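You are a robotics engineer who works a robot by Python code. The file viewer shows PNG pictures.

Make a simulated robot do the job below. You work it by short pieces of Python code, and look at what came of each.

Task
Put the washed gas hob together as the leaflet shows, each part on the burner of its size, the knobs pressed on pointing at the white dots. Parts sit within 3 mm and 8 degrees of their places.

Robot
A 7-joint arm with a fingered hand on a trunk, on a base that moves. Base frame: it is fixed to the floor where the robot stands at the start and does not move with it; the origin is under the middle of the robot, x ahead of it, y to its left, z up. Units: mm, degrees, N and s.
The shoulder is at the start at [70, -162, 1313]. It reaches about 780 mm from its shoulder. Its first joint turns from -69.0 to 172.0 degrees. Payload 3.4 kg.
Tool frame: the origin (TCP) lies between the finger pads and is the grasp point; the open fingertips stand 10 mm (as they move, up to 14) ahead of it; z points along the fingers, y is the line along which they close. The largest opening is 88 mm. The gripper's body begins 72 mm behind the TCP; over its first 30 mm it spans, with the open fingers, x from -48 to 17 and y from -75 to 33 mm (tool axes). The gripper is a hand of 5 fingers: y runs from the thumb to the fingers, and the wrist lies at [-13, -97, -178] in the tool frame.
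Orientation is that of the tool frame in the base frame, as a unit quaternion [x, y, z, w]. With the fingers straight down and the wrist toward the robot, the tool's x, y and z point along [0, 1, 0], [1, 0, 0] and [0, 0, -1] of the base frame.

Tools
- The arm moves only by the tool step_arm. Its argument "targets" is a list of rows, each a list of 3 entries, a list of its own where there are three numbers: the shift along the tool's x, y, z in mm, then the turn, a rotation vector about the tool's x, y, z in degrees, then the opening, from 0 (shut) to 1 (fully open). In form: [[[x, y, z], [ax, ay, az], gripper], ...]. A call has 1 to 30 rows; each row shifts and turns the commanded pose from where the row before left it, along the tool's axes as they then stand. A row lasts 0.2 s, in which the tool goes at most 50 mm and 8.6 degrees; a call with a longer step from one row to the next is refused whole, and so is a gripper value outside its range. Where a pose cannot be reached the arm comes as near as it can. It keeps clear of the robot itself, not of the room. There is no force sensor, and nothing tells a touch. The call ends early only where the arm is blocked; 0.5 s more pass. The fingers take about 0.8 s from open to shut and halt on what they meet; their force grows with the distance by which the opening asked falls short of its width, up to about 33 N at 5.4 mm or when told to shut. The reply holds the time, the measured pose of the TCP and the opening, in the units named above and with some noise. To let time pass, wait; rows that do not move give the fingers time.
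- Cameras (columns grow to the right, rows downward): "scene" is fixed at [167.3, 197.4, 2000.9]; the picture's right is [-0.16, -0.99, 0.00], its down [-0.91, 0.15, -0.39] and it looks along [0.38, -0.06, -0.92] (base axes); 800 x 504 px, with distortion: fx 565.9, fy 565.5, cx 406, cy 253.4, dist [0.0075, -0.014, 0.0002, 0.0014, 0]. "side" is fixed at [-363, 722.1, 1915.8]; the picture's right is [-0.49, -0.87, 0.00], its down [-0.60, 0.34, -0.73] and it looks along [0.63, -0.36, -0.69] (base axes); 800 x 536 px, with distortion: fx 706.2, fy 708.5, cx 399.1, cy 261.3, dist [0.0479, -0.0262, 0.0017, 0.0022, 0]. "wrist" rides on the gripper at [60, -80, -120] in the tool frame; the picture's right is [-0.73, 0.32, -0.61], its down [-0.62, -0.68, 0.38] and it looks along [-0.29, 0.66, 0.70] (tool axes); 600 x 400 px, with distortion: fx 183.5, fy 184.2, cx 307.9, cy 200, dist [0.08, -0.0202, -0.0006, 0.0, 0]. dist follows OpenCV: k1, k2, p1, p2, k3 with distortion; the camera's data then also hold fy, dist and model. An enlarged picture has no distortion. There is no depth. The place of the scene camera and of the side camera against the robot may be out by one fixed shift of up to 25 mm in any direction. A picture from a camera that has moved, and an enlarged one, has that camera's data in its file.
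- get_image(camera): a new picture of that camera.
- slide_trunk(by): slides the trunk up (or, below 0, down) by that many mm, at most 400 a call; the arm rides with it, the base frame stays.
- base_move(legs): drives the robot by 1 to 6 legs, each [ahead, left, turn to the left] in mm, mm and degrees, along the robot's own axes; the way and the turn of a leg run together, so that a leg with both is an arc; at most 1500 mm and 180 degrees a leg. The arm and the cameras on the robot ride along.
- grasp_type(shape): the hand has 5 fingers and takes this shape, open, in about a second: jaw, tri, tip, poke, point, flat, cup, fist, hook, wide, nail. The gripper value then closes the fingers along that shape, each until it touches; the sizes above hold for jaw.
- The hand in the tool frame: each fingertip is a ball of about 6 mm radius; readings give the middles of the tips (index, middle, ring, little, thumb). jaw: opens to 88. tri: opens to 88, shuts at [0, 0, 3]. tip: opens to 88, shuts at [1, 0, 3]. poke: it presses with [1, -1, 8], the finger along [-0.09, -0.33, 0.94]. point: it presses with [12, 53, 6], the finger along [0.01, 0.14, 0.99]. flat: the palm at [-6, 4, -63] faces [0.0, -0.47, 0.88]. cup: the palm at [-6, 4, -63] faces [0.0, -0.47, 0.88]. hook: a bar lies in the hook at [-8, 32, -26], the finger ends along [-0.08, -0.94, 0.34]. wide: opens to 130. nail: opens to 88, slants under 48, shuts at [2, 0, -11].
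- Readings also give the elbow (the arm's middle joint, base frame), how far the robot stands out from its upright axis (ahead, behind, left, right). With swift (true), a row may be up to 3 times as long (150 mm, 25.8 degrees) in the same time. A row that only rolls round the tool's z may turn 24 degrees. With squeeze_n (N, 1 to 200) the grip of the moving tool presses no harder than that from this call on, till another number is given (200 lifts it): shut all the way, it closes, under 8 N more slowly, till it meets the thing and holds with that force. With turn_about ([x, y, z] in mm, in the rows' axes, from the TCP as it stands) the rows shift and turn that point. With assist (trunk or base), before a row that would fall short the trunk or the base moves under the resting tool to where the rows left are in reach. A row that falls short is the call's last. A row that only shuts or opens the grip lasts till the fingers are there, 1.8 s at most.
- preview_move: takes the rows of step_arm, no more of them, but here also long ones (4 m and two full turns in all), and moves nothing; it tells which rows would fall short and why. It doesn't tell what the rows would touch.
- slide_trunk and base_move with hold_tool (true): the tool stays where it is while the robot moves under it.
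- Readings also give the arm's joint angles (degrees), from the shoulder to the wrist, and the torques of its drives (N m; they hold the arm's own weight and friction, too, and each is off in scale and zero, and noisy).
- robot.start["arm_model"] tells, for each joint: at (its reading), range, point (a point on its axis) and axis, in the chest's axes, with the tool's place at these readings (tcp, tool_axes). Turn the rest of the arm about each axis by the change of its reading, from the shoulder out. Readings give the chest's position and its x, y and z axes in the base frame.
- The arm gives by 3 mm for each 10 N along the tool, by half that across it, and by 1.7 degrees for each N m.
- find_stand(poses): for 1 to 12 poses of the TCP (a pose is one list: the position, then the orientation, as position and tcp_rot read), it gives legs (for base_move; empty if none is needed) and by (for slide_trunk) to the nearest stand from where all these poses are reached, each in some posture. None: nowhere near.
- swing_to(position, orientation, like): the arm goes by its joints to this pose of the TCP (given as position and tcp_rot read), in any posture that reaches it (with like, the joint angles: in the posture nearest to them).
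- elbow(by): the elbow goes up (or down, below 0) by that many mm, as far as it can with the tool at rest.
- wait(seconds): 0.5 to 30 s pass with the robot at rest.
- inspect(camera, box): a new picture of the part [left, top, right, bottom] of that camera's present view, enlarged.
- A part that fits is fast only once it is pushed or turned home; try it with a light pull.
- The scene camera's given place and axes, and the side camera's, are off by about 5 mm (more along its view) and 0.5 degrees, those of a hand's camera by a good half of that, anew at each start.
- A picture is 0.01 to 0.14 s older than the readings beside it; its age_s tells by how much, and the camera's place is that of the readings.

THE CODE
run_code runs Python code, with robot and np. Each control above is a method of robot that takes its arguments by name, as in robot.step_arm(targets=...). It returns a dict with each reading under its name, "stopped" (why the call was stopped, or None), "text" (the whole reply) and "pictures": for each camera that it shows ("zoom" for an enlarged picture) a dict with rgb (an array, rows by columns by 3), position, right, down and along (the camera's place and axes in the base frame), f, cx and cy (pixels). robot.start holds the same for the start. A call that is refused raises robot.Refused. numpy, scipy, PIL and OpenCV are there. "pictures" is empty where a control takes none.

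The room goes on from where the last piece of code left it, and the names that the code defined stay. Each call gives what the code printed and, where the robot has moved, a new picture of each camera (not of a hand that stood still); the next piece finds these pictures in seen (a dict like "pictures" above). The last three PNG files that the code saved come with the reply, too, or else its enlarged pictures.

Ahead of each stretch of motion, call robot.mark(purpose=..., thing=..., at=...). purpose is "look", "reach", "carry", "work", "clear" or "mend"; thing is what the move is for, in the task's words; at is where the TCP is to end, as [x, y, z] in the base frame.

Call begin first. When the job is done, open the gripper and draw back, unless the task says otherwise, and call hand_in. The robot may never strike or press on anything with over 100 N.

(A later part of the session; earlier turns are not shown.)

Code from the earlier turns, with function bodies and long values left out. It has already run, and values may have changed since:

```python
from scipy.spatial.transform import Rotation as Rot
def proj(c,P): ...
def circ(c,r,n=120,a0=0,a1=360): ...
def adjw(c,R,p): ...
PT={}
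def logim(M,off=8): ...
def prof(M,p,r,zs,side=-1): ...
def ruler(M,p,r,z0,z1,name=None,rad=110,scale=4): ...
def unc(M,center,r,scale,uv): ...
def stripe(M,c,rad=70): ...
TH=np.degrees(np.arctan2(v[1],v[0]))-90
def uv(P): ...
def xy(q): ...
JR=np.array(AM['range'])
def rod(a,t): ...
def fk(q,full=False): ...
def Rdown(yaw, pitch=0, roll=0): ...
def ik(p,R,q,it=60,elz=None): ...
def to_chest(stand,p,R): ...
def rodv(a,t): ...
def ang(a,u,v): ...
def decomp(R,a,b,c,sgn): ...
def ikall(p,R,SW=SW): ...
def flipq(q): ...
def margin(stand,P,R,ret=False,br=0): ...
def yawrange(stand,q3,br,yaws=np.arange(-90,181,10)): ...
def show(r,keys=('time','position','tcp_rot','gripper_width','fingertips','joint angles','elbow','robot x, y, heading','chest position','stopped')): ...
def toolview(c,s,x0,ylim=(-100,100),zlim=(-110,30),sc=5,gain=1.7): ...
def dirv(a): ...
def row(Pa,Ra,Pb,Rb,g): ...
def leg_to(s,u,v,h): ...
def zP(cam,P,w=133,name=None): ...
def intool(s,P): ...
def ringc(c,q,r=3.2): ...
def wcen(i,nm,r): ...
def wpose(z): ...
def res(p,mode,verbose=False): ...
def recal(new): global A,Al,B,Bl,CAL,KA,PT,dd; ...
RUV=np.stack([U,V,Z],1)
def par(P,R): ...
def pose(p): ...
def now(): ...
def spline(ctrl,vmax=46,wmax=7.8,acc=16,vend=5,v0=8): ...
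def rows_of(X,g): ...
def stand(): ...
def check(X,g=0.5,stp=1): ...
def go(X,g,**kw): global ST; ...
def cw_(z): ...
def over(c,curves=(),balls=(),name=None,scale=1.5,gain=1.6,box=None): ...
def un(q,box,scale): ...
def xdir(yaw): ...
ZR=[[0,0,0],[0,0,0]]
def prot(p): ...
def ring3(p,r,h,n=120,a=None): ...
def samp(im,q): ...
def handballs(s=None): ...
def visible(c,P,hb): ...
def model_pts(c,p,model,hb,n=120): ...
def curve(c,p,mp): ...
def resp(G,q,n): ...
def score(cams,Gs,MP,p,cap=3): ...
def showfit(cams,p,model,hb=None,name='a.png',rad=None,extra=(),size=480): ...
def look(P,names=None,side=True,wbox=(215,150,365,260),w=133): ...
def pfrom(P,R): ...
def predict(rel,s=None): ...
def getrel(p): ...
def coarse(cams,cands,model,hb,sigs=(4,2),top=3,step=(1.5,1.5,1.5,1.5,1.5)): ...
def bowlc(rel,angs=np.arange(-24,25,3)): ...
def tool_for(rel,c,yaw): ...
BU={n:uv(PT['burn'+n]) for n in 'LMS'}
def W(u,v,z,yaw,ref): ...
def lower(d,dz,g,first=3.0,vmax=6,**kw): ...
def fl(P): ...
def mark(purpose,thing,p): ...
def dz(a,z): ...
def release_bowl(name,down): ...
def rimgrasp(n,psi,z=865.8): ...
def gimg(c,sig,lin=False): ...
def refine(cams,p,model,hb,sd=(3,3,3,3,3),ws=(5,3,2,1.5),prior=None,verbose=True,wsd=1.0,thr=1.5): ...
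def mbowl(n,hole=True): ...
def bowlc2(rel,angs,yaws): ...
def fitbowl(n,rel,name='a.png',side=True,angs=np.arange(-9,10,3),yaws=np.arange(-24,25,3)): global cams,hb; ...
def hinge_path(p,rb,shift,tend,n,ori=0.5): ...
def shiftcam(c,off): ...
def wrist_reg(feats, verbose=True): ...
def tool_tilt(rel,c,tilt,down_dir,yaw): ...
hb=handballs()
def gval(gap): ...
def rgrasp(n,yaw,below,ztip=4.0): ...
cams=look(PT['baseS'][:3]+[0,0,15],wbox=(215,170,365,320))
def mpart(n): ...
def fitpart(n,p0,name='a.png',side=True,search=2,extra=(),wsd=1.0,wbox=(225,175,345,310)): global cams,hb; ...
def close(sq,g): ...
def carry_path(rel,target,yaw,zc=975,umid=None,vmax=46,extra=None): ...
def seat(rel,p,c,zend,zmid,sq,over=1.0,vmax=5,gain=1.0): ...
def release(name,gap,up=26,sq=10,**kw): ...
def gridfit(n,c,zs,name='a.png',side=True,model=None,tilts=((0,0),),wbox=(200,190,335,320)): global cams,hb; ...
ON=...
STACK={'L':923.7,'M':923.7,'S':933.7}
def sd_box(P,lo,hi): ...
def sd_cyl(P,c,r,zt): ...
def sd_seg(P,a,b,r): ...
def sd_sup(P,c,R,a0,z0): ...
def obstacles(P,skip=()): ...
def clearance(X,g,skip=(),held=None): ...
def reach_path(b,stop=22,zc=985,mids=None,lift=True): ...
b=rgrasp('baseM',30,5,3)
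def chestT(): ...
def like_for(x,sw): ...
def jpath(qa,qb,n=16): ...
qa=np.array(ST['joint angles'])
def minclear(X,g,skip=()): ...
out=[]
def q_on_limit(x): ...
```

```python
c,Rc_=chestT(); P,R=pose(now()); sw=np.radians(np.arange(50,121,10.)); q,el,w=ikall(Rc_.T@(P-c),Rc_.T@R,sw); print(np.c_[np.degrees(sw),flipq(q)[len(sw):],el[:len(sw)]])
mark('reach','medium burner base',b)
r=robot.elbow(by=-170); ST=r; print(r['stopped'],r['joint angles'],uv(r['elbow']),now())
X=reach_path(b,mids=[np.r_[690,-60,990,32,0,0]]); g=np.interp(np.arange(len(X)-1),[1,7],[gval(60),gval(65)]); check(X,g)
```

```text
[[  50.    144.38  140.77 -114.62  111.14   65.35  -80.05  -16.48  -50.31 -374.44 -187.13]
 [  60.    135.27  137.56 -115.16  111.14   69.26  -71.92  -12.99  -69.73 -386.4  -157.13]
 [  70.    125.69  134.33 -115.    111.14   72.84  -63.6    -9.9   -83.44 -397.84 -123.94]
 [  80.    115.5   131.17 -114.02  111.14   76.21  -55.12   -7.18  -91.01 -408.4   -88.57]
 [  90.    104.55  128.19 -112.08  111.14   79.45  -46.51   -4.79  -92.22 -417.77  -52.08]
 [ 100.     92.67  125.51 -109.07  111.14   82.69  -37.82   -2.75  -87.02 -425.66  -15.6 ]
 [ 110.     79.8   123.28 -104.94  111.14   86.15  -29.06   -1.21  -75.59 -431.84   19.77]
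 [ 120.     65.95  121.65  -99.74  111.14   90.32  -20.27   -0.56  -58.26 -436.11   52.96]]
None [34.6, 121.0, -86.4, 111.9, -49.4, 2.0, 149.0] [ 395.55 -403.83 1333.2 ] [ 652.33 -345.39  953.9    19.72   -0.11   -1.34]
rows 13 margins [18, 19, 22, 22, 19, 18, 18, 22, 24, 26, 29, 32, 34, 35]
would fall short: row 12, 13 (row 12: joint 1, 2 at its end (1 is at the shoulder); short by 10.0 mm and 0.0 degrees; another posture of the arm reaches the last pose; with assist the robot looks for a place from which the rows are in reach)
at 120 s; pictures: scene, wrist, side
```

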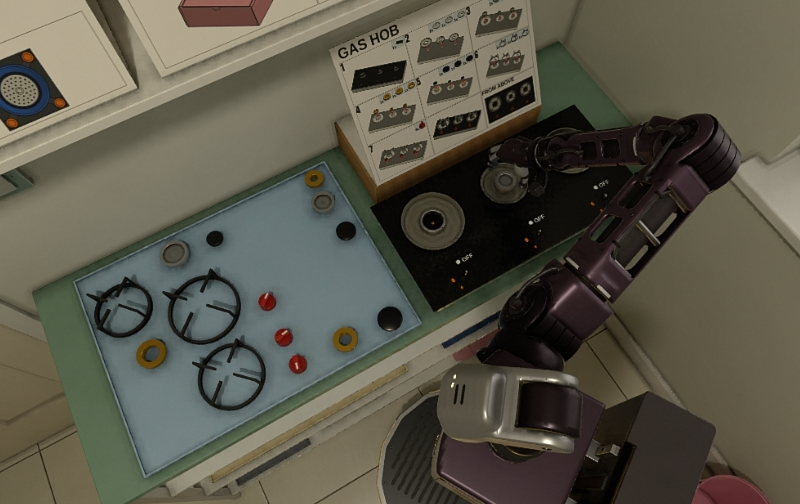

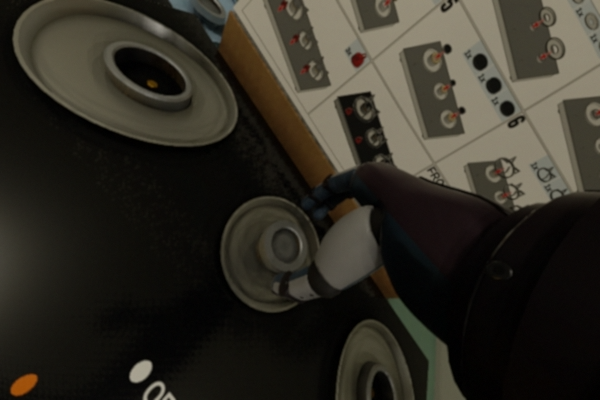

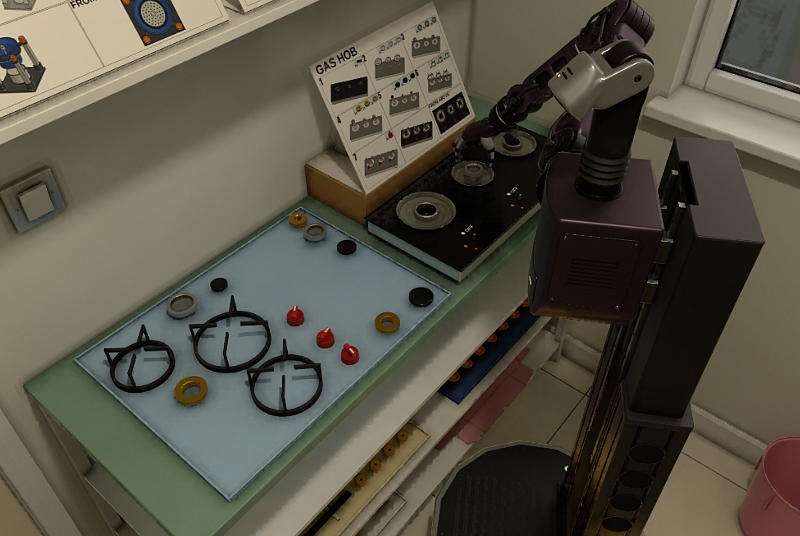

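```python
qa=np.array(ST['joint angles']); out=[]
for u in (600,630,660):
  for v in (-250,-180,-120,-40):
    for z in (1040,1080,1120):
      for yaw in (20,40,60):
       for sw in (55,70):
        for pit in (-10,-25):
          tgt=np.r_[u,v,z,yaw,pit,0]
          try: qb=like_for(tgt,sw)
          except TypeError: continue
          if np.min(np.minimum(qb-JR[:,0],JR[:,1]-qb))<8 or qb[0]<-45: continue
          Xj,E=jpath(qa,qb,8); out.append((minclear(Xj[1:],gval(60)),tuple(tgt),sw,Xj[:,0].max().round(),Xj[:,2].min().round(),qb.round()))
for o in sorted(out,key=lambda o:-o[0][0])[:24]: print(o[0],np.array(o[1]),*o[2:])
```

```text
(19, 'leaflet') [ 660  -40 1080   60  -25    0] 70 748.0 955.0 [-28.  68.  37. 133.  80. -46.   1.]
(19, 'leaflet') [ 660  -40 1120   60  -25    0] 70 759.0 955.0 [-30.  73.  45. 133.  85. -49.   4.]
(18, 'leaflet') [ 660  -40 1040   60  -25    0] 70 738.0 955.0 [-27.  64.  30. 132.  76. -44.  -3.]
(14, 'leaflet') [ 660 -250 1040   20  -25    0] 55 758.0 955.0 [-44.  35.  67. 134.  65. -58.   1.]
(14, 'leaflet') [ 660 -120 1040   40  -10    0] 70 757.0 955.0 [-40.  64.  50. 136.  67. -63.  18.]
(13, 'leaflet') [ 660  -40 1120   60  -25    0] 55 776.0 955.0 [ -8.  63.  33. 133.  82. -63.   3.]
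(12, 'leaflet') [ 660 -180 1120   40  -25    0] 55 775.0 955.0 [-43.  52.  74. 133.  86. -63.  -2.]
(12, 'leaflet') [ 660  -40 1080   60  -25    0] 55 765.0 955.0 [-12.  58.  31. 133.  78. -61.  -2.]
(11, 'leaflet') [ 630 -120 1120   60  -25    0] 55 773.0 955.0 [-36.  56.  66. 133.  99. -65. -14.]
(11, 'leaflet') [ 660 -180 1080   40  -25    0] 55 766.0 955.0 [-40.  47.  66. 133.  82. -61.  -7.]
(11, 'leaflet') [ 660  -40 1040   60  -25    0] 55 756.0 955.0 [-16.  53.  28. 132.  75. -58.  -8.]
(10, 'leaflet') [ 630 -120 1080   60  -25    0] 55 765.0 955.0 [-35.  51.  59. 133.  95. -64. -19.]
(10, 'leaflet') [ 660 -180 1040   40  -25    0] 55 759.0 955.0 [-39.  42.  60. 132.  79. -58. -12.]
(8, 'leaflet') [ 630 -120 1040   60  -25    0] 55 758.0 955.0 [-34.  45.  53. 132.  92. -62. -25.]
(8, 'leaflet') [ 660  -40 1120   60  -10    0] 70 794.0 955.0 [  5.  80.  15. 129.  87. -66.  10.]
(7, 'leaflet') [ 660 -120 1040   60  -25    0] 70 752.0 955.0 [-45.  57.  52. 126.  98. -47. -28.]
(7, 'leaflet') [ 660  -40 1080   60  -10    0] 70 782.0 955.0 [ -3.  75.  17. 130.  81. -64.   8.]
(4, 'leaflet') [ 660 -120 1120   60  -25    0] 55 789.0 955.0 [-31.  60.  59. 127.  99. -65. -16.]
(4, 'leaflet') [ 660  -40 1040   60  -10    0] 70 771.0 955.0 [ -8.  71.  16. 130.  75. -61.   6.]
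(3, 'leaflet') [ 660 -120 1080   60  -25    0] 55 780.0 955.0 [-30.  54.  53. 127.  95. -63. -21.]
(1, 'leaflet') [ 600 -180 1040   60  -25    0] 55 766.0 955.0 [-43.  38.  66. 129. 104. -69. -38.]
(1, 'leaflet') [ 660 -120 1040   60  -25    0] 55 774.0 955.0 [-29.  49.  48. 126.  92. -61. -27.]
(-1, 'leaflet') [ 630 -180 1120   60  -25    0] 55 791.0 955.0 [-45.  53.  76. 125. 110. -69. -27.]
(-2, 'leaflet') [ 630 -180 1080   60  -25    0] 55 785.0 955.0 [-42.  48.  69. 125. 106. -68. -32.]
at 120 s; pictures: none, as the robot has not moved
```

```python
a=now(); m=np.r_[625,-270,1055,25,-10,0]; X=spline([a,a+np.r_[-5,8,45,0,0,0],m]); check(X,gval(60)); clearance(X,gval(60))
mark('reach','medium burner base',b); r=go(X,gval(62)); print(uv(r['elbow']))
qa=np.array(ST['joint angles']); out=[]
for u in (660,700,740):
  for v in (-80,-30,20):
    for z in (1010,1050):
      for yaw in (30,50):
       for sw in (55,70):
        for pit in (-5,-20):
          tgt=np.r_[u,v,z,yaw,pit,0]
          try: qb=like_for(tgt,sw)
          except TypeError: continue
          if np.min(np.minimum(qb-JR[:,0],JR[:,1]-qb))<8 or qb[0]<-45: continue
          Xj,E=jpath(qa,qb,8); out.append((minclear(Xj[1:],gval(60)),tuple(tgt),sw,Xj[:,0].max().round(),Xj[:,2].min().round(),qb.round()))
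for o in sorted(out,key=lambda o:-o[0][0])[:30]: print(o[0],np.array(o[1]),*o[2:])
```

```text
rows 6 margins [18, 18, 17, 15, 14, 13, 12]
every row is in reach
clear [((12, 0.0), 'stackS')]
t 122.0 at [ 626.1  -269.47 1053.3    25.15   -9.82   -0.1 ] err [ 1.1   0.53 -1.7   0.15  0.18 -0.1 ] w 61.1 q [38.4, 137.1, -78.4, 131.9, -45.0, 0.5, 147.1]
tips [[7.7, 36.1, 3.4], [-7.3, 36.5, 2.6], [0.1, -36.9, 3.0]]
[ 325.13 -388.21 1384.2 ]
(99, '') [ 660  -80 1050   50  -20    0] 70 701.0 1050.0 [-37.  63.  44. 136.  70. -51.   9.]
(98, 'leaflet') [ 660  -80 1050   50  -20    0] 55 723.0 1050.0 [-21.  53.  38. 136.  70. -65.   3.]
(89, 'leaflet') [ 700  -80 1050   50  -20    0] 70 736.0 1050.0 [-28.  67.  36. 127.  73. -50.   4.]
(87, 'leaflet') [ 700  -80 1050   50  -20    0] 55 756.0 1050.0 [-13.  56.  31. 127.  71. -63.  -1.]
(85, 'leaflet') [ 700  -30 1050   50  -20    0] 55 752.0 1050.0 [ -0.  57.  15. 129.  62. -64.   9.]
(84, 'leaflet') [ 700  -30 1050   50  -20    0] 70 738.0 1050.0 [ -7.  69.  13. 129.  62. -52.  17.]
(83, 'leaflet') [ 660  -80 1050   50   -5    0] 70 742.0 1050.0 [-20.  72.  31. 132.  74. -69.  14.]
(79, 'hob') [ 700  -30 1010   50  -20    0] 55 747.0 1010.0 [ -5.  53.  14. 127.  58. -60.   5.]
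(79, 'leaflet') [ 700   20 1050   50  -20    0] 55 755.0 1050.0 [ 14.  56.  -2. 129.  53. -66.  18.]
(78, 'hob') [ 700  -30 1010   50  -20    0] 70 732.0 1010.0 [-10.  65.  10. 127.  57. -48.  14.]
(78, 'leaflet') [ 740  -30 1050   30  -20    0] 55 773.0 1050.0 [ 11.  57.   2. 129.  39. -72.  33.]
(77, 'leaflet') [ 700   20 1010   30  -20    0] 70 738.0 1010.0 [ 21.  63. -27. 135.  23. -70.  56.]
(77, 'leaflet') [ 700   20 1010   50  -20    0] 55 748.0 1010.0 [  8.  53.  -2. 127.  49. -61.  15.]
(77, 'leaflet') [ 700   20 1050   50  -20    0] 70 745.0 1050.0 [ 18.  68. -13. 129.  53. -55.  28.]
(75, 'stackL') [ 660  -80 1010   50   -5    0] 70 736.0 1010.0 [-20.  67.  26. 132.  68. -66.  12.]
(74, 'leaflet') [ 700   20 1010   50  -20    0] 70 738.0 1010.0 [ 11.  65. -13. 127.  47. -51.  26.]
(72, 'leaflet') [ 660  -30 1050   50   -5    0] 70 746.0 1050.0 [ 11.  73.  -1. 133.  67. -71.  25.]
(71, 'leaflet') [ 740  -30 1010   30  -20    0] 55 769.0 1010.0 [  5.  53.   2. 127.  34. -67.  31.]
(70, 'leaflet') [ 660  -30 1010   50   -5    0] 70 739.0 1010.0 [  4.  69.  -0. 133.  61. -68.  23.]
(70, 'leaflet') [ 740  -30 1050   30  -20    0] 70 766.0 1050.0 [ 12.  69.  -7. 129.  39. -63.  45.]
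(68, 'leaflet') [ 740  -30 1010   30  -20    0] 70 761.0 1010.0 [  6.  65.  -7. 127.  33. -59.  44.]
(67, 'leaflet') [ 740   20 1010   30  -20    0] 55 774.0 1010.0 [ 18.  51. -14. 126.  27. -71.  38.]
(66, 'stackL') [ 660  -80 1010   50  -20    0] 55 718.0 1010.0 [-23.  48.  34. 134.  66. -61.  -3.]
(66, 'stackL') [ 660  -80 1010   50  -20    0] 70 697.0 1010.0 [-35.  59.  36. 134.  65. -48.   4.]
(66, 'stackL') [ 700  -80 1010   30  -20    0] 55 733.0 1010.0 [-15.  50.  23. 135.  40. -66.  25.]
(66, 'stackL') [ 700  -80 1010   30  -20    0] 70 719.0 1010.0 [-24.  62.  22. 135.  37. -57.  38.]
(66, 'stackL') [ 700  -80 1010   50  -20    0] 55 752.0 1010.0 [-16.  52.  29. 125.  68. -60.  -6.]
(66, 'stackL') [ 700  -80 1010   50  -20    0] 70 732.0 1010.0 [-27.  63.  29. 125.  69. -46.   1.]
(61, 'leaflet') [ 740  -80 1050   50  -20    0] 70 773.0 1050.0 [-15.  70.  24. 117.  77. -49.  -1.]
(61, 'leaflet') [ 740  -30 1050   50  -20    0] 55 787.0 1050.0 [  8.  58.   9. 119.  64. -62.   4.]
at 122 s; pictures: scene, wrist, side
```

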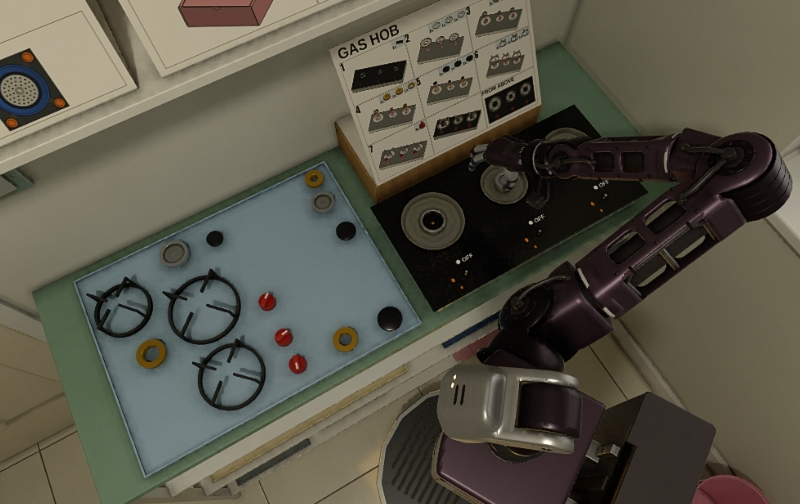

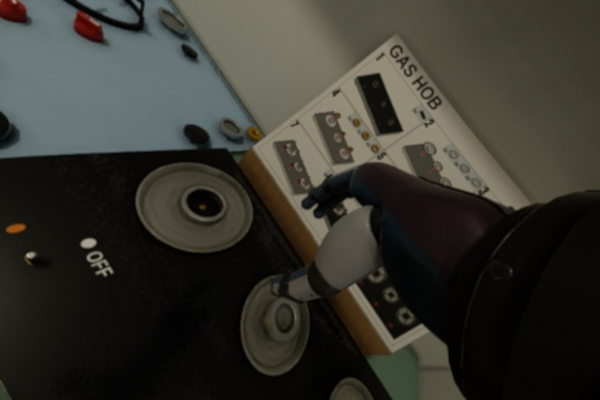

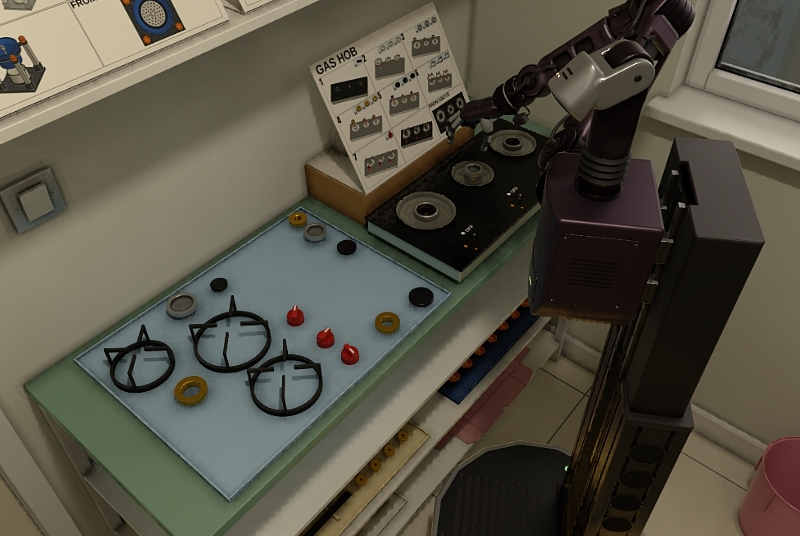

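```python
def swing(x,qb):
    global ST
    P,R=pose(x); ST=robot.swing_to(position=fl(P),orientation=fl(Rot.from_matrix(R).as_quat()),like=fl(qb)); print(ST['stopped'],ST['joint angles'],now(),uv(ST['elbow']))
tgt=np.r_[755,15,1000,30,-14,0]; qb=like_for(tgt,60); Xj,E=jpath(qa,qb,12); mc=minclear(Xj,gval(60)); print(qb,mc)
if mc[0]>40:
    swing(tgt,qb)
    a=now(); X=spline([a,np.r_[b[0]-12,b[1],975,b[3:]],dz(b,45),dz(b,20)],vend=4); g=gval(65); check(X,g); clearance(X,g)
    r=go(X,g); print(uv(r['elbow']))
```

```text
[ 25.08  55.17 -20.87 119.24  34.1  -70.81  38.47] (38, 'leaflet')
at 122 s; pictures: none, as the robot has not moved
```

```python
tgt=np.r_[742,18,1008,30,-19,0]; qb=like_for(tgt,60); Xj,E=jpath(qa,qb,12); mc=minclear(Xj,gval(60)); print(qb,mc)
assert mc[0]>45
swing(tgt,qb)
a=now(); X=spline([a,np.r_[b[0]-12,b[1],975,b[3:]],dz(b,45),dz(b,20)],vend=4); g=gval(65); check(X,g); clearance(X,g)
r=go(X,g); print(uv(r['elbow']))
```

```text
[ 20.04  55.23 -18.03 124.77  28.49 -69.04  41.77] (60, 'leaflet')
None [20.2, 54.9, -18.3, 125.1, 27.9, -69.5, 42.0] [ 742.36   19.06 1009.5    29.88  -19.09   -0.  ] [ 518.96 -292.92 1055.3 ]
rows 7 margins [19, 22, 27, 29, 31, 33, 35, 35]
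every row is in reach
clear [((10, 7.0), 'baseM'), ((19, 7.0), 'crownS'), ((28, 7.0), 'capM')]
t 127.4 at [831.57   9.94 893.9   30.1    0.15   0.07] err [ 0.43 -0.64 -1.77  0.1   0.15  0.07] w 64.8 q [36.4, 43.7, -29.6, 82.2, 41.2, -63.8, 17.6]
tips [[7.2, 38.5, 4.6], [-7.3, 38.1, 3.4], [0.7, -39.6, 2.6]]
[ 557.34 -221.67 1047.4 ]
at 127 s; pictures: scene, wrist, side
```

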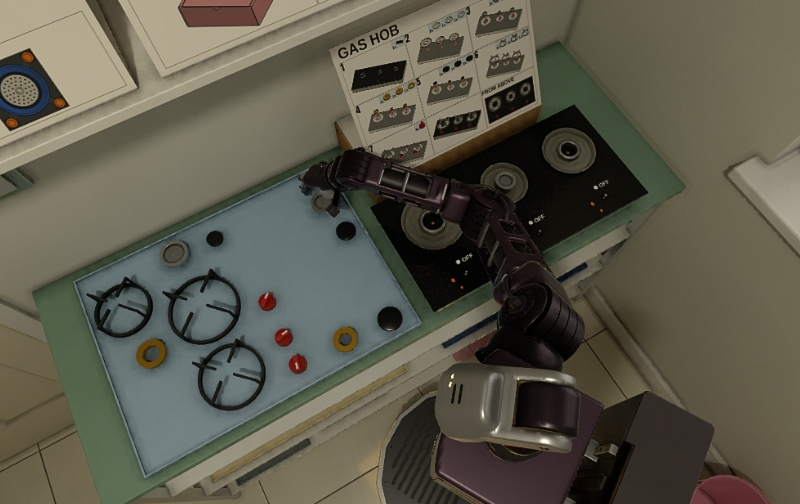

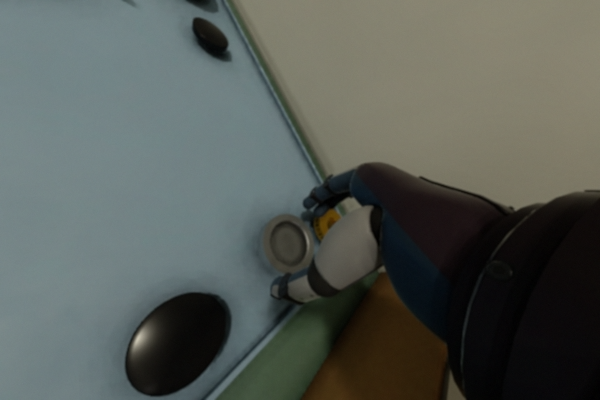

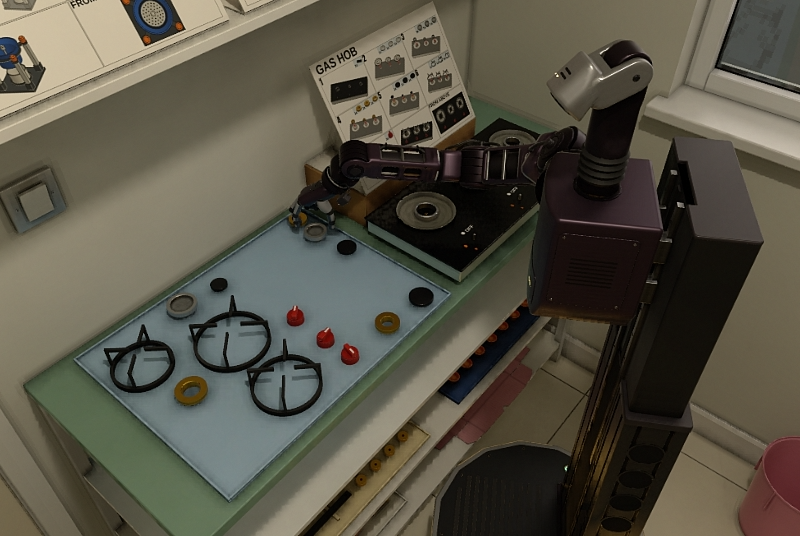

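```python
def grab(b,g,sq=10):
    a=now(); X=spline([a,np.r_[b[:2],a[2]-8,b[3:]],b],vmax=12,acc=6,vend=3,v0=5)
    return go(rows_of(X,g)+[ZR+[g],ZR+[0.0]],None,squeeze_n=sq)
r=grab(b,gval(65))
p=fitpart('baseM',np.r_[uv(PT['baseM']),0,0]); rel=getrel(p); print(uv(PT['baseM']),rel[0],rel[1][:,2])
def simq(X,q=None,k0=0.0):
    q=np.array(ST['joint angles'] if q is None else q,float); c,Rc_=chestT(); out=[]; mid=JR.mean(1); half=(JR[:,1]-JR[:,0])/2
    for i in range(len(X)-1):
        for s in (0.25,0.5,0.75,1):
            P,R=pose(X[i]+(X[i+1]-X[i])*s); P=Rc_.T@(P-c); R=Rc_.T@R
            for it in range(3):
                Pq,Rq,ps,ax=fk(q,True); e=np.r_[P-Pq,200*Rot.from_matrix(R@Rq.T).as_rotvec()]; J=np.vstack([np.cross(ax,Pq-ps).T,200*ax.T])
                w=1/(1+np.maximum(0,np.abs(q-mid)/half-0.85)*200); Ji=(J*w).T@np.linalg.inv((J*w)@J.T+25*np.eye(6)); q=q+np.degrees(Ji@e)
        out.append(q.copy())
    return np.array(out)
def probe(Xs,g=0.5):
    X=np.vstack([x[::2] if (len(x)%2) else np.vstack([x[::2],x[-1:]]) for x in Xs]); 
    if len(X)>31: X=X[np.round(np.linspace(0,len(X)-1,31)).astype(int)]
    return robot.preview_move(targets=rows_of(X,g))['text'].split('\n')[0][:160]
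X,bb=carry_path(rel,[*BU['M'][:2],951],0,zc=975,extra=[np.r_[700,-50,985,32,-12,0],np.r_[665,-300,985,20,-12,0]]); check(X,0); clearance(X,gval(46),skip=['baseM']); print(simq(X)[::3].round())
back=spline([bb,dz(bb,30),np.r_[665,-300,990,20,-15,0],np.r_[700,-50,990,32,-15,0],np.r_[780,100,960,45,0,0],np.r_[780,250,900,45,0,0]])
print(probe([X,back]))
```

```text
t 129.7 at [829.59  11.21 876.2   29.95   0.19   0.18] err  w 49.4 q [35.0, 42.8, -29.8, 80.6, 40.3, -61.2, 17.3]
tips [[7.7, 29.2, 3.5], [-7.2, 30.3, 3.3], [0.5, -33.5, 3.4]]
fit [829.56   8.9  877.91  -0.09  -0.23] wrist off [-2.21 -0.16  0.56] [(57, 80, 0.16), (217, 244, 0.29), (140, 154, 0.28)]
[831.64   9.71 877.67] [-1.98 -1.19 -1.71] [ 0.01 -0.01 -1.  ]
rows 18 margins [37, 36, 33, 30, 28, 25, 17, 14, 13, 15, 19, 18, 16, 15, 16, 17, 18, 19, 20]
every row is in reach
clear [((13, 18.0), 'stackM'), ((15, 0.0), 'crownS'), ((26, 0.0), 'capM'), ((29, 0.0), 'leaflet'), ((29, 18.0), 'hob')]
[[ 36.  44. -29.  82.  41. -63.  17.]
 [ 29.  56. -22. 106.  46. -71.  28.]
 [-34.  66.  30. 130.  46. -56.  34.]
 [-51.  47.  59. 125.  63. -57.   8.]
 [-52.  43.  72. 107.  74. -63. -10.]
 [-53.  48.  76.  84.  77. -66. -20.]]
every row is in reach
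at 130 s; pictures: scene, wrist, side, a.png
```

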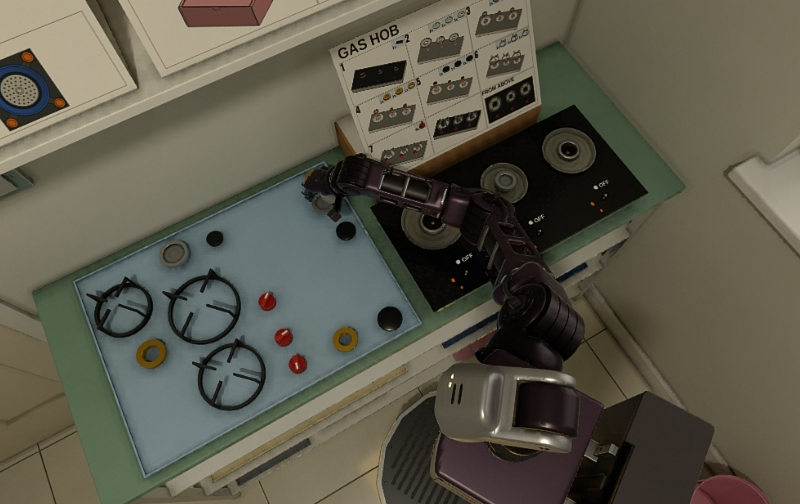

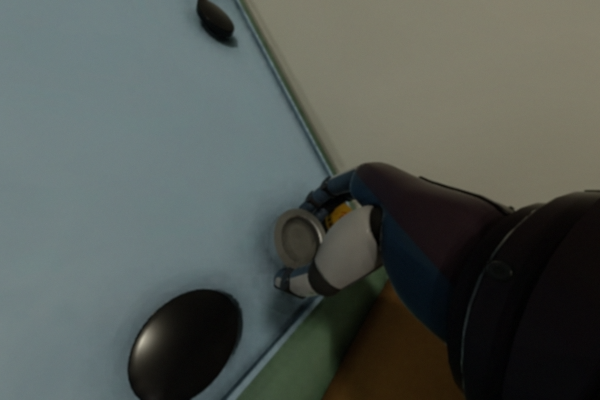

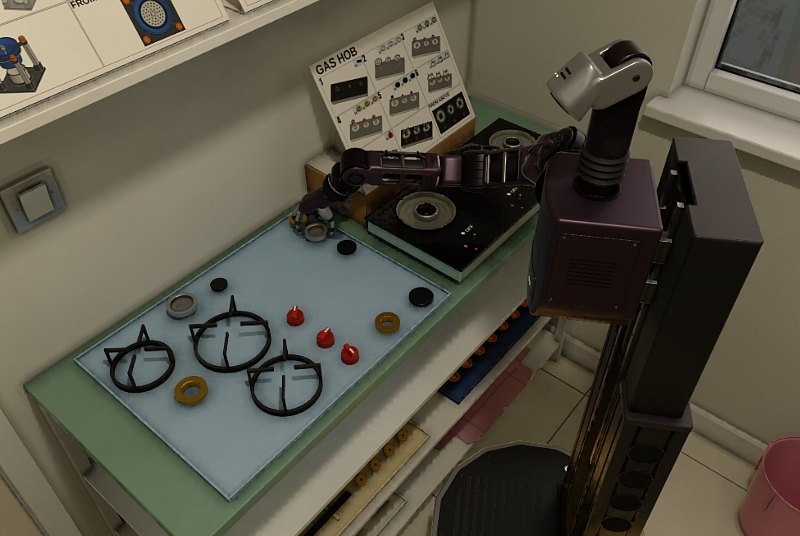

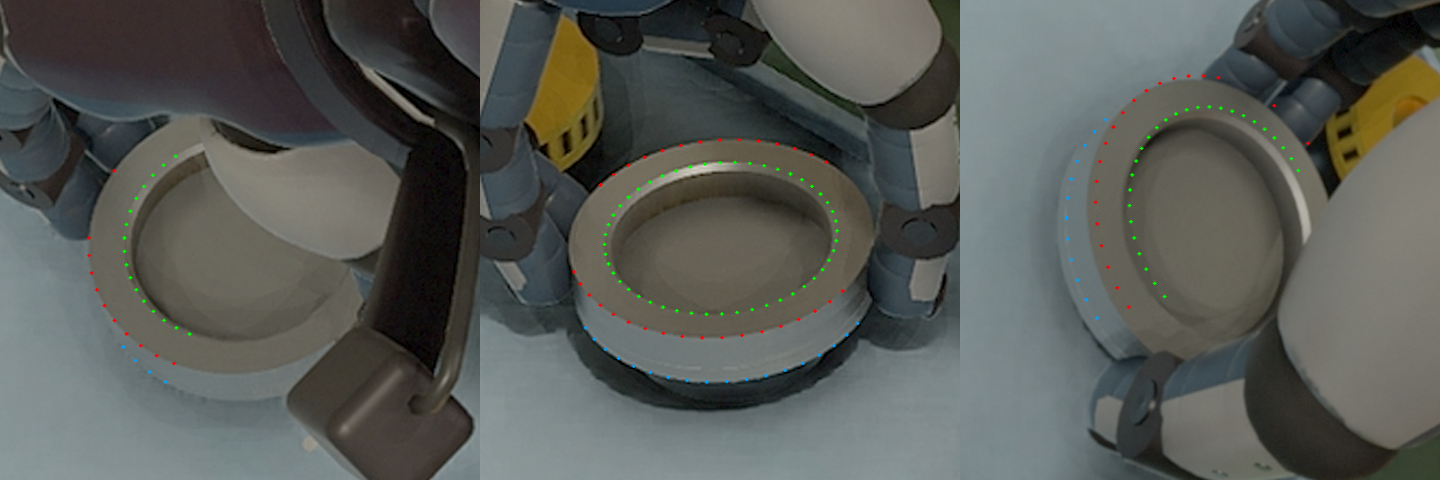

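```python
def fitpart(n,p0,name='a.png',side=True,rng=3,extra=(),wsd=1.0,wbox=(225,175,345,310),model=None,cams_=None):
    global cams,hb
    cams=cams_ or look(xy(p0[:3]),side=side,wbox=wbox); hb=handballs(); m=model or mpart(n); cc=cams[:-1]
    MP=[model_pts(k_,p0,m,hb,60) for k_ in cc]; Gs=[gimg(k_,1.3,True) for k_ in cc]; s=np.arange(-rng,rng+0.01,0.6)
    D=np.array([(a,b,c) for a in s for b in s for c in s]); sc=np.zeros(len(D))
    for c,G,mp in zip(cc,Gs,MP):
        if not sum(len(x[2]) for x in mp): continue
        q,nn=curve(c,p0,mp); Jm=np.stack([proj(c,xy(p0[:3]+e))[0]-proj(c,xy(p0[:3]))[0] for e in np.eye(3)]); sh=D@Jm
        for i in range(0,len(D),100):
            Q=q[None]+sh[i:i+100,None]; sc[i:i+100]+=np.minimum(resp(G,Q,np.broadcast_to(nn[None],Q.shape)),3).sum(1)
    p1=p0+np.r_[D[sc.argmax()],0,0]
    p=refine(cams,p1,m,hb,ws=(3.5,2.5,1.5),wsd=wsd,thr=0.8); showfit(cams,p,m,hb,name=name,extra=extra); return p
mark('carry','medium burner base',dz(bb,-17.5)); r=go(X,0,squeeze_n=10); print(uv(r['elbow']))
p=fitpart('baseM',predict(rel),extra=[circ(PT['burnM']+[0,0,13.5],23,30)]); print(predict(rel),BU['M']); rel=getrel(p); print(rel[0],rel[1][:,2])
```

```text
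t 134.4 at [ 653.05 -514.82  948.8     0.14   -0.06    0.32] err [ 0.96 -0.49 -0.49  0.14 -0.4  -0.06] w 43.6 q [49.7, 117.5, -104.8, 79.5, -3.3, 19.2, 110.9]
tips [[7.8, 27.8, 3.1], [-6.9, 27.8, 2.5], [-0.3, -30.1, 1.6]]
[ 380.42 -417.05 1294.2 ]
fit [ 650.97 -516.76  950.83    0.88   -0.21] wrist off [-0.95 -0.6   1.55] [(148, 161, 0.22), (180, 202, 0.19), (118, 133, 0.32)]
[ 651.87 -516.82  950.5    -0.05   -0.4 ] [ 650.92 -516.33  907.7 ]
[-1.93 -2.09 -2.05] [-0.01 -0.   -1.  ]
at 134 s; pictures: scene, wrist, side, a.png
```

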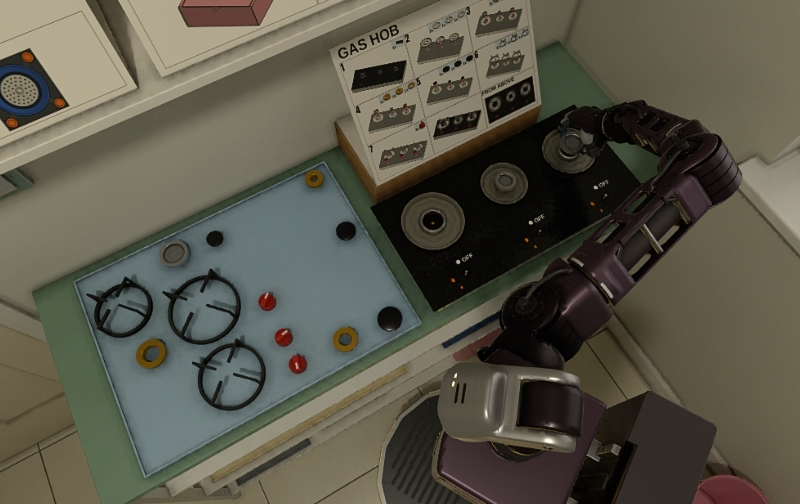

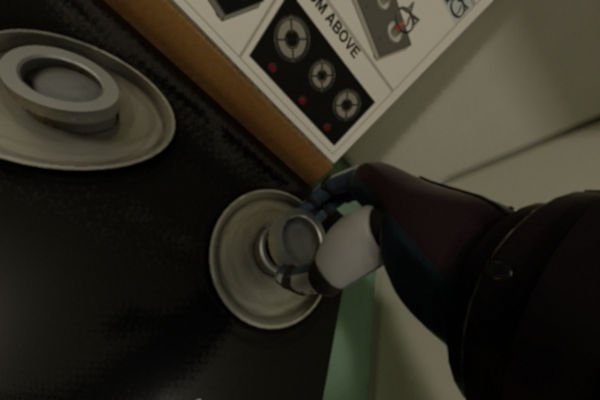

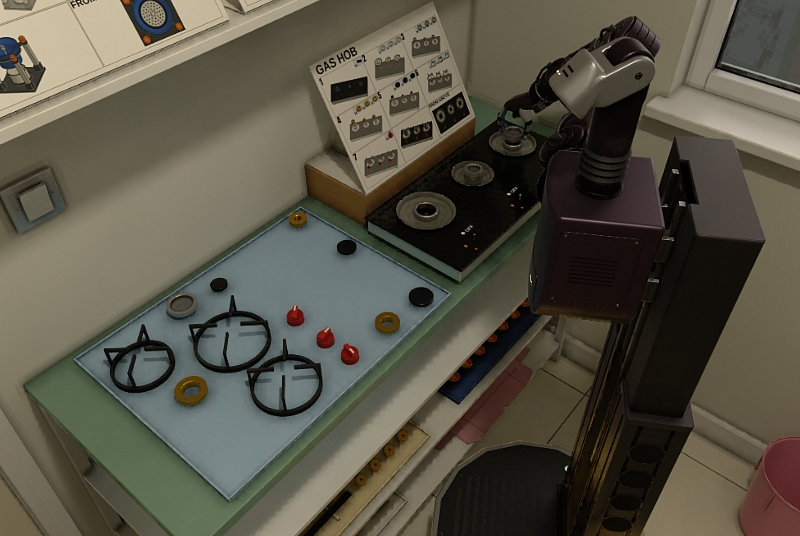

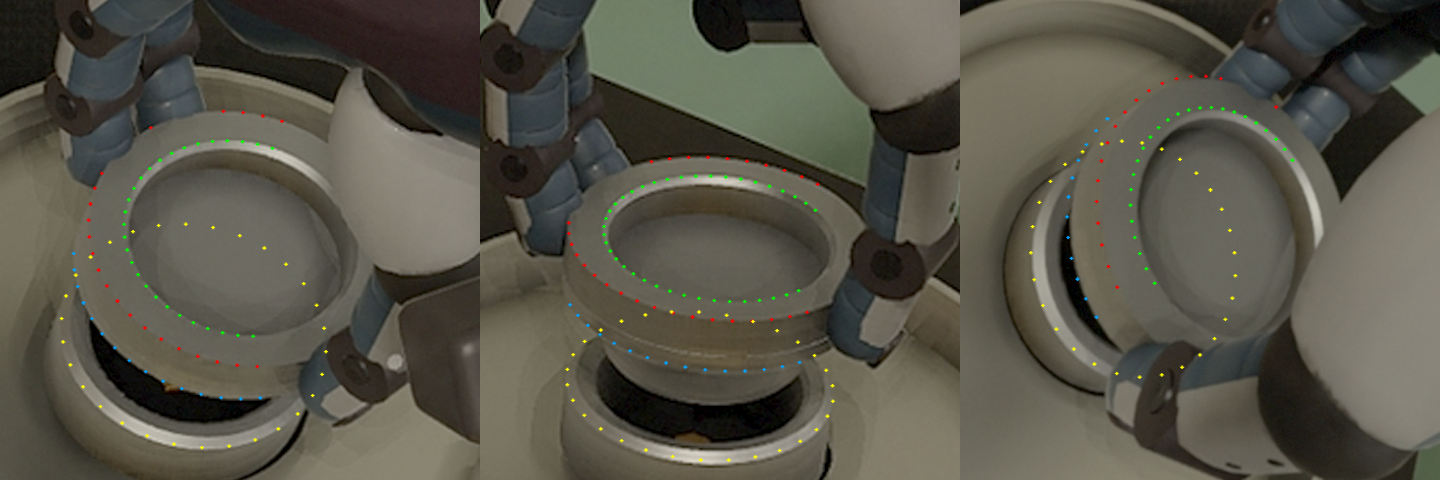

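```python
r=seat(rel,p,BU['M'],933.7,947.5,10,over=0.8)
p=fitpart('baseM',np.r_[BU['M'][:2],934,0,0],rng=2.4); print(predict(rel),BU['M'])
if p[2]<935 and np.hypot(*p[3:])<2.5:
    r=release('medium burner base',68); ON['baseM']=False; STACK['M']=933.7
    p=fitpart('baseM',np.r_[BU['M'][:2],933.7,0,0],rng=1.8,name='b.png',wbox=(200,190,335,320))
```

```text
corr [-0.06  0.4  -3.37  0.    0.22 -0.88]
t 135.7 at [ 651.92 -514.71  933.7     0.14    0.34   -0.51] err [-1.07 -0.3   2.87 -0.    0.18  0.05] w 43.6 q [51.8, 115.7, -107.7, 78.7, -2.7, 17.4, 109.3]
tips [[7.8, 27.8, 3.1], [-6.9, 27.8, 2.5], [-0.3, -30.1, 1.6]]
[-1.67, 7.93, 3.1, -1.73, 0.11, -0.18, 0.07]
fit [ 651.26 -516.88  933.61   -0.03   -0.09] wrist off [-0.66 -0.44 -0.04] [(139, 153, 0.26), (188, 204, 0.17), (40, 139, 0.64)]
[ 649.85 -516.63  935.78    0.05    0.18] [ 650.92 -516.33  907.7 ]
t 137.8 at [ 651.63 -514.07  956.4     0.14    0.44   -0.58] err  w 66.6 q [46.0, 118.3, -102.2, 80.8, -3.1, 18.6, 111.6]
tips [[6.8, 39.8, 1.9], [-6.9, 38.7, 4.0], [0.3, -39.6, 1.6]]
fit [ 650.72 -516.2   933.78   -0.18   -0.17] wrist off [-0.54  0.2   1.59] [(191, 214, 0.28), (255, 281, 0.17), (163, 197, 0.3)]
at 138 s; pictures: scene, wrist, side, a.png, b.png
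```

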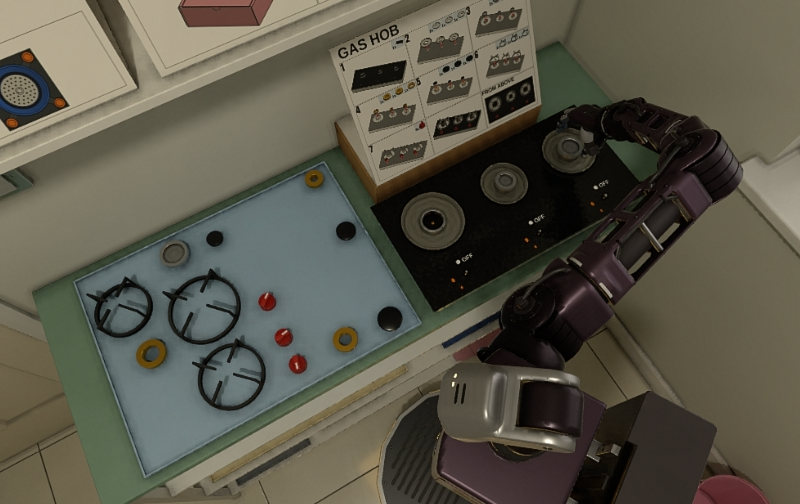

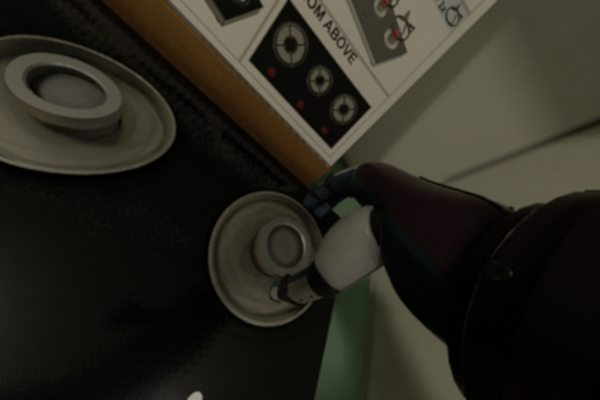

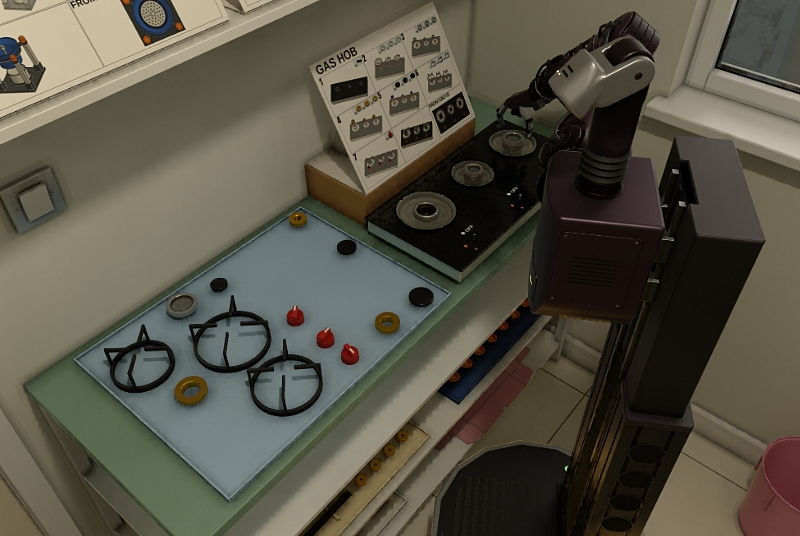

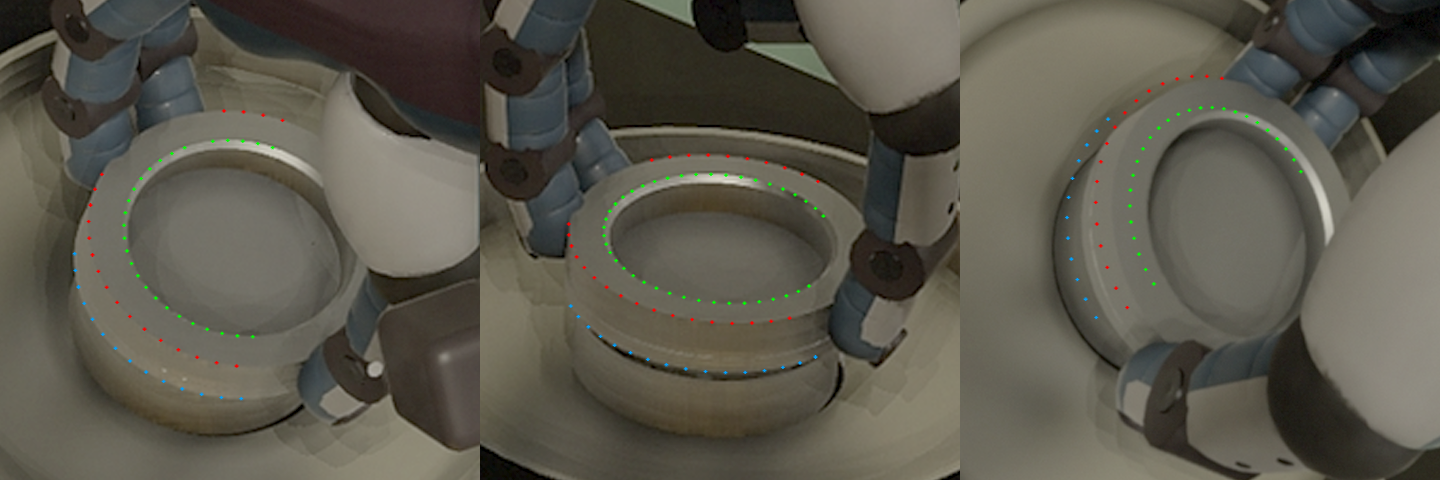

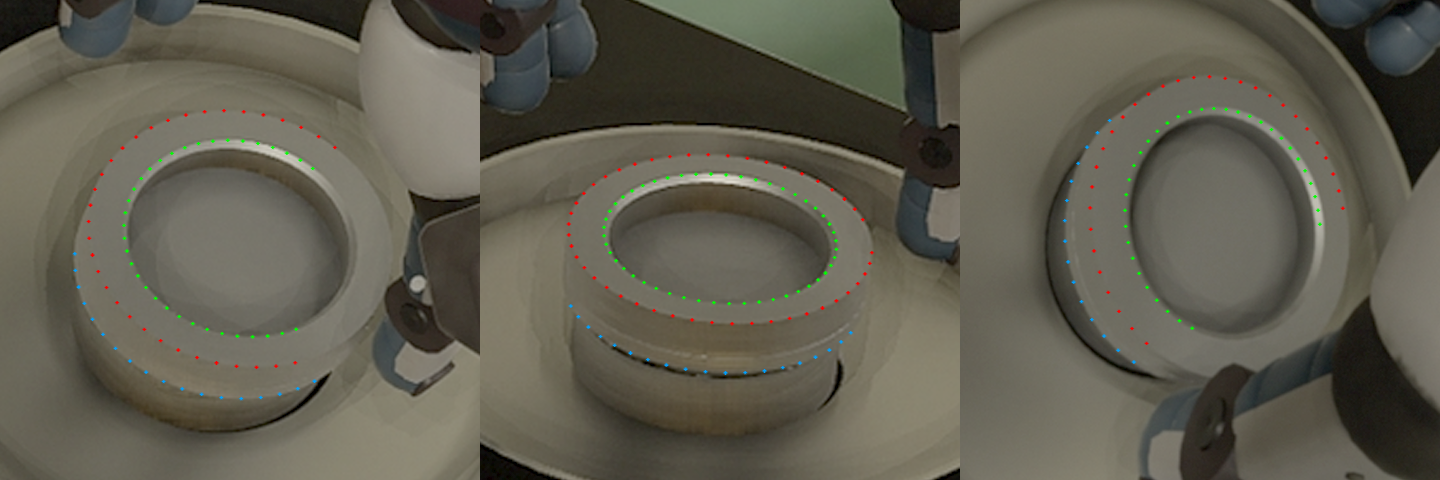

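```python
def as_now(X,new):
    # poses that stand to the present chest as X stands to the chest at stand new
    s=stand(); out=[]
    for x in X:
        P,R=pose(x); pc,Rc_=to_chest(new,P,R); M=rod([0,0,1],np.radians(TH+s[2])); out.append(par(xy([s[0],s[1],s[3]])+M@pc,M@Rc_))
    return np.array(out)
def ride(x,new):
    s=stand(); P,R=pose(x); pc,Rc_=to_chest(s,P,R); M=rod([0,0,1],np.radians(TH+new[2])); return par(xy([new[0],new[1],new[3]])+M@pc,M@Rc_)
Y2=(182,180,25,stand()[3]); a2=ride(now(),Y2); print(a2)
b=rgrasp('baseL',35,5,3)
for mids in ([np.r_[690,-60,990,20,-12,0],np.r_[790,190,990,35,-5,0]],[np.r_[700,-100,985,0,-20,0],np.r_[790,190,990,25,-10,0]],[np.r_[640,-60,990,40,-25,0],np.r_[760,190,990,45,-15,0]],[np.r_[600,-60,990,70,-25,0],np.r_[700,200,990,70,-15,0]]):
    X=spline([a2,a2+np.r_[3,15,35,0,0,0]]+mids+[dz(b,85),dz(b,40),dz(b,20)],vend=4); Xn=as_now(X,Y2)
    print(len(X)-1,robot.preview_move(targets=rows_of(Xn,0.8))['text'].split('\n')[0][:200])
clearance(X,gval(73)); clearance(np.array([dz(b,20),b]),gval(73),skip=['baseL']); print(margin(Y2,*pose(b),ret=True,br=1))
```

```text
[ 608.38 -353.52  956.4    -5.58    0.44   -0.58]
21 every row is in reach
21 every row is in reach
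21 every row is in reach
23 every row is in reach
clear [((10, 23.0), 'baseL'), ((11, 0.0), 'stackS'), ((27, 22.0), 'wall')]
clear [((25, 1.0), 'supL'), ((27, 0.0), 'wall')]
(np.float64(10.792750324734783), array([ 58.67,  -0.96,  10.76,  30.79,   1.39, -53.41, -18.37]), np.float64(-10.0))
at 138 s; pictures: scene, wrist, side
```

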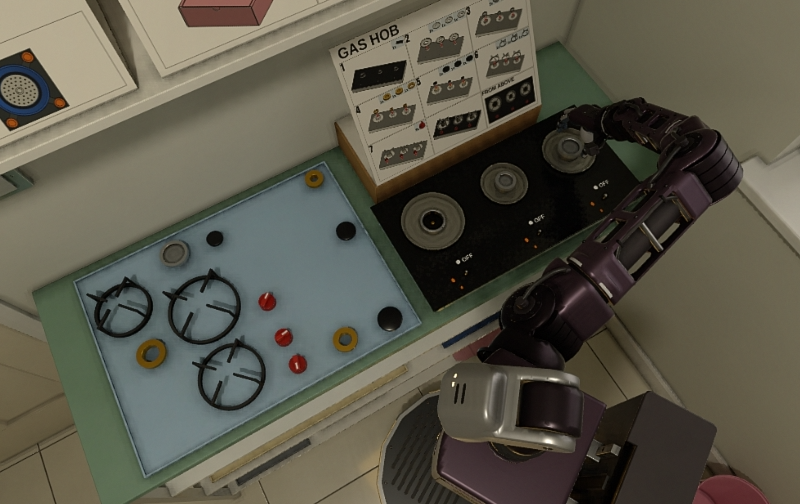

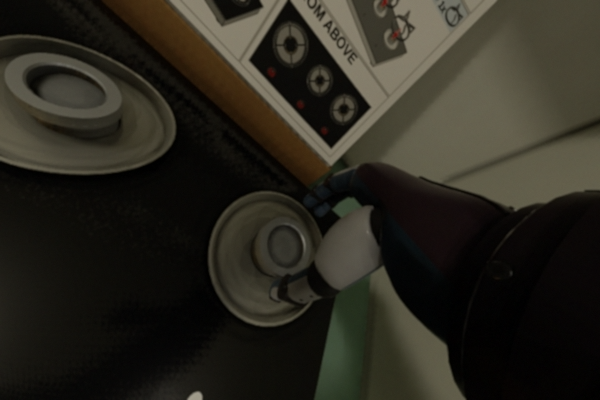

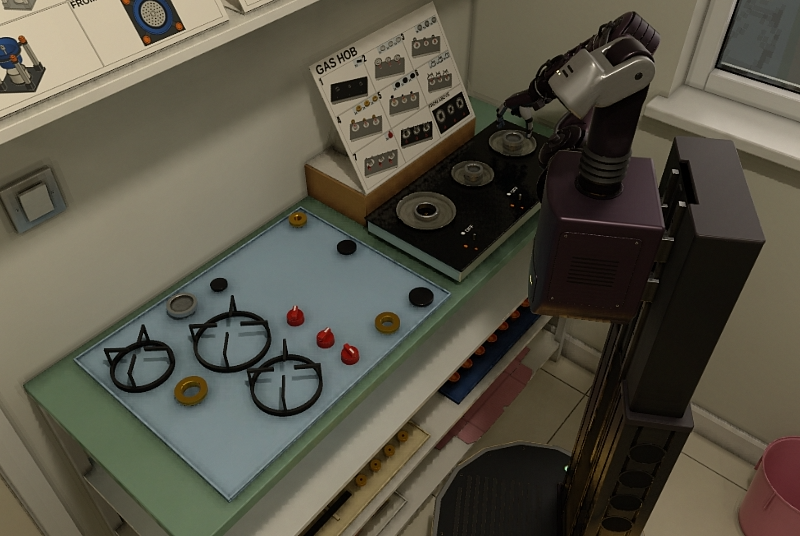

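```python
mark('reach','large burner base',b)
x,y,hd=ST['robot x, y, heading']; lg=leg_to(ST,181,170,hd-TH); print(lg)
r=robot.base_move(legs=[[lg[0],lg[1],0.0]]); ST=r; print(r['stopped'],stand(),now())
a=now(); b=rgrasp('baseL',33,5,3)
X=spline([a,a+np.r_[3,15,35,0,0,0],np.r_[700,-40,990,22,-12,0],np.r_[790,190,990,33,-5,0],dz(b,85),dz(b,40),dz(b,18)],vend=4); g=gval(73); check(X,g); clearance(X,g)
```

```text
[102.71093157445642, 160.62244333248861, 0.0]
None (np.float64(180.1760254824794), np.float64(164.87477017826876), np.float64(30.849502101969506), np.float64(1224.6)) [ 659.78 -323.62  958.6     0.3     0.28   -0.61]
rows 20 margins [19, 19, 18, 18, 18, 20, 23, 24, 22, 21, 23, 26, 30, 29, 29, 29, 31, 34, 29, 24, 22]
every row is in reach
clear [((9, 20.0), 'baseL'), ((20, 0.0), 'stackS'), ((28, 20.0), 'wall')]
at 140 s; pictures: scene, wrist, side
```

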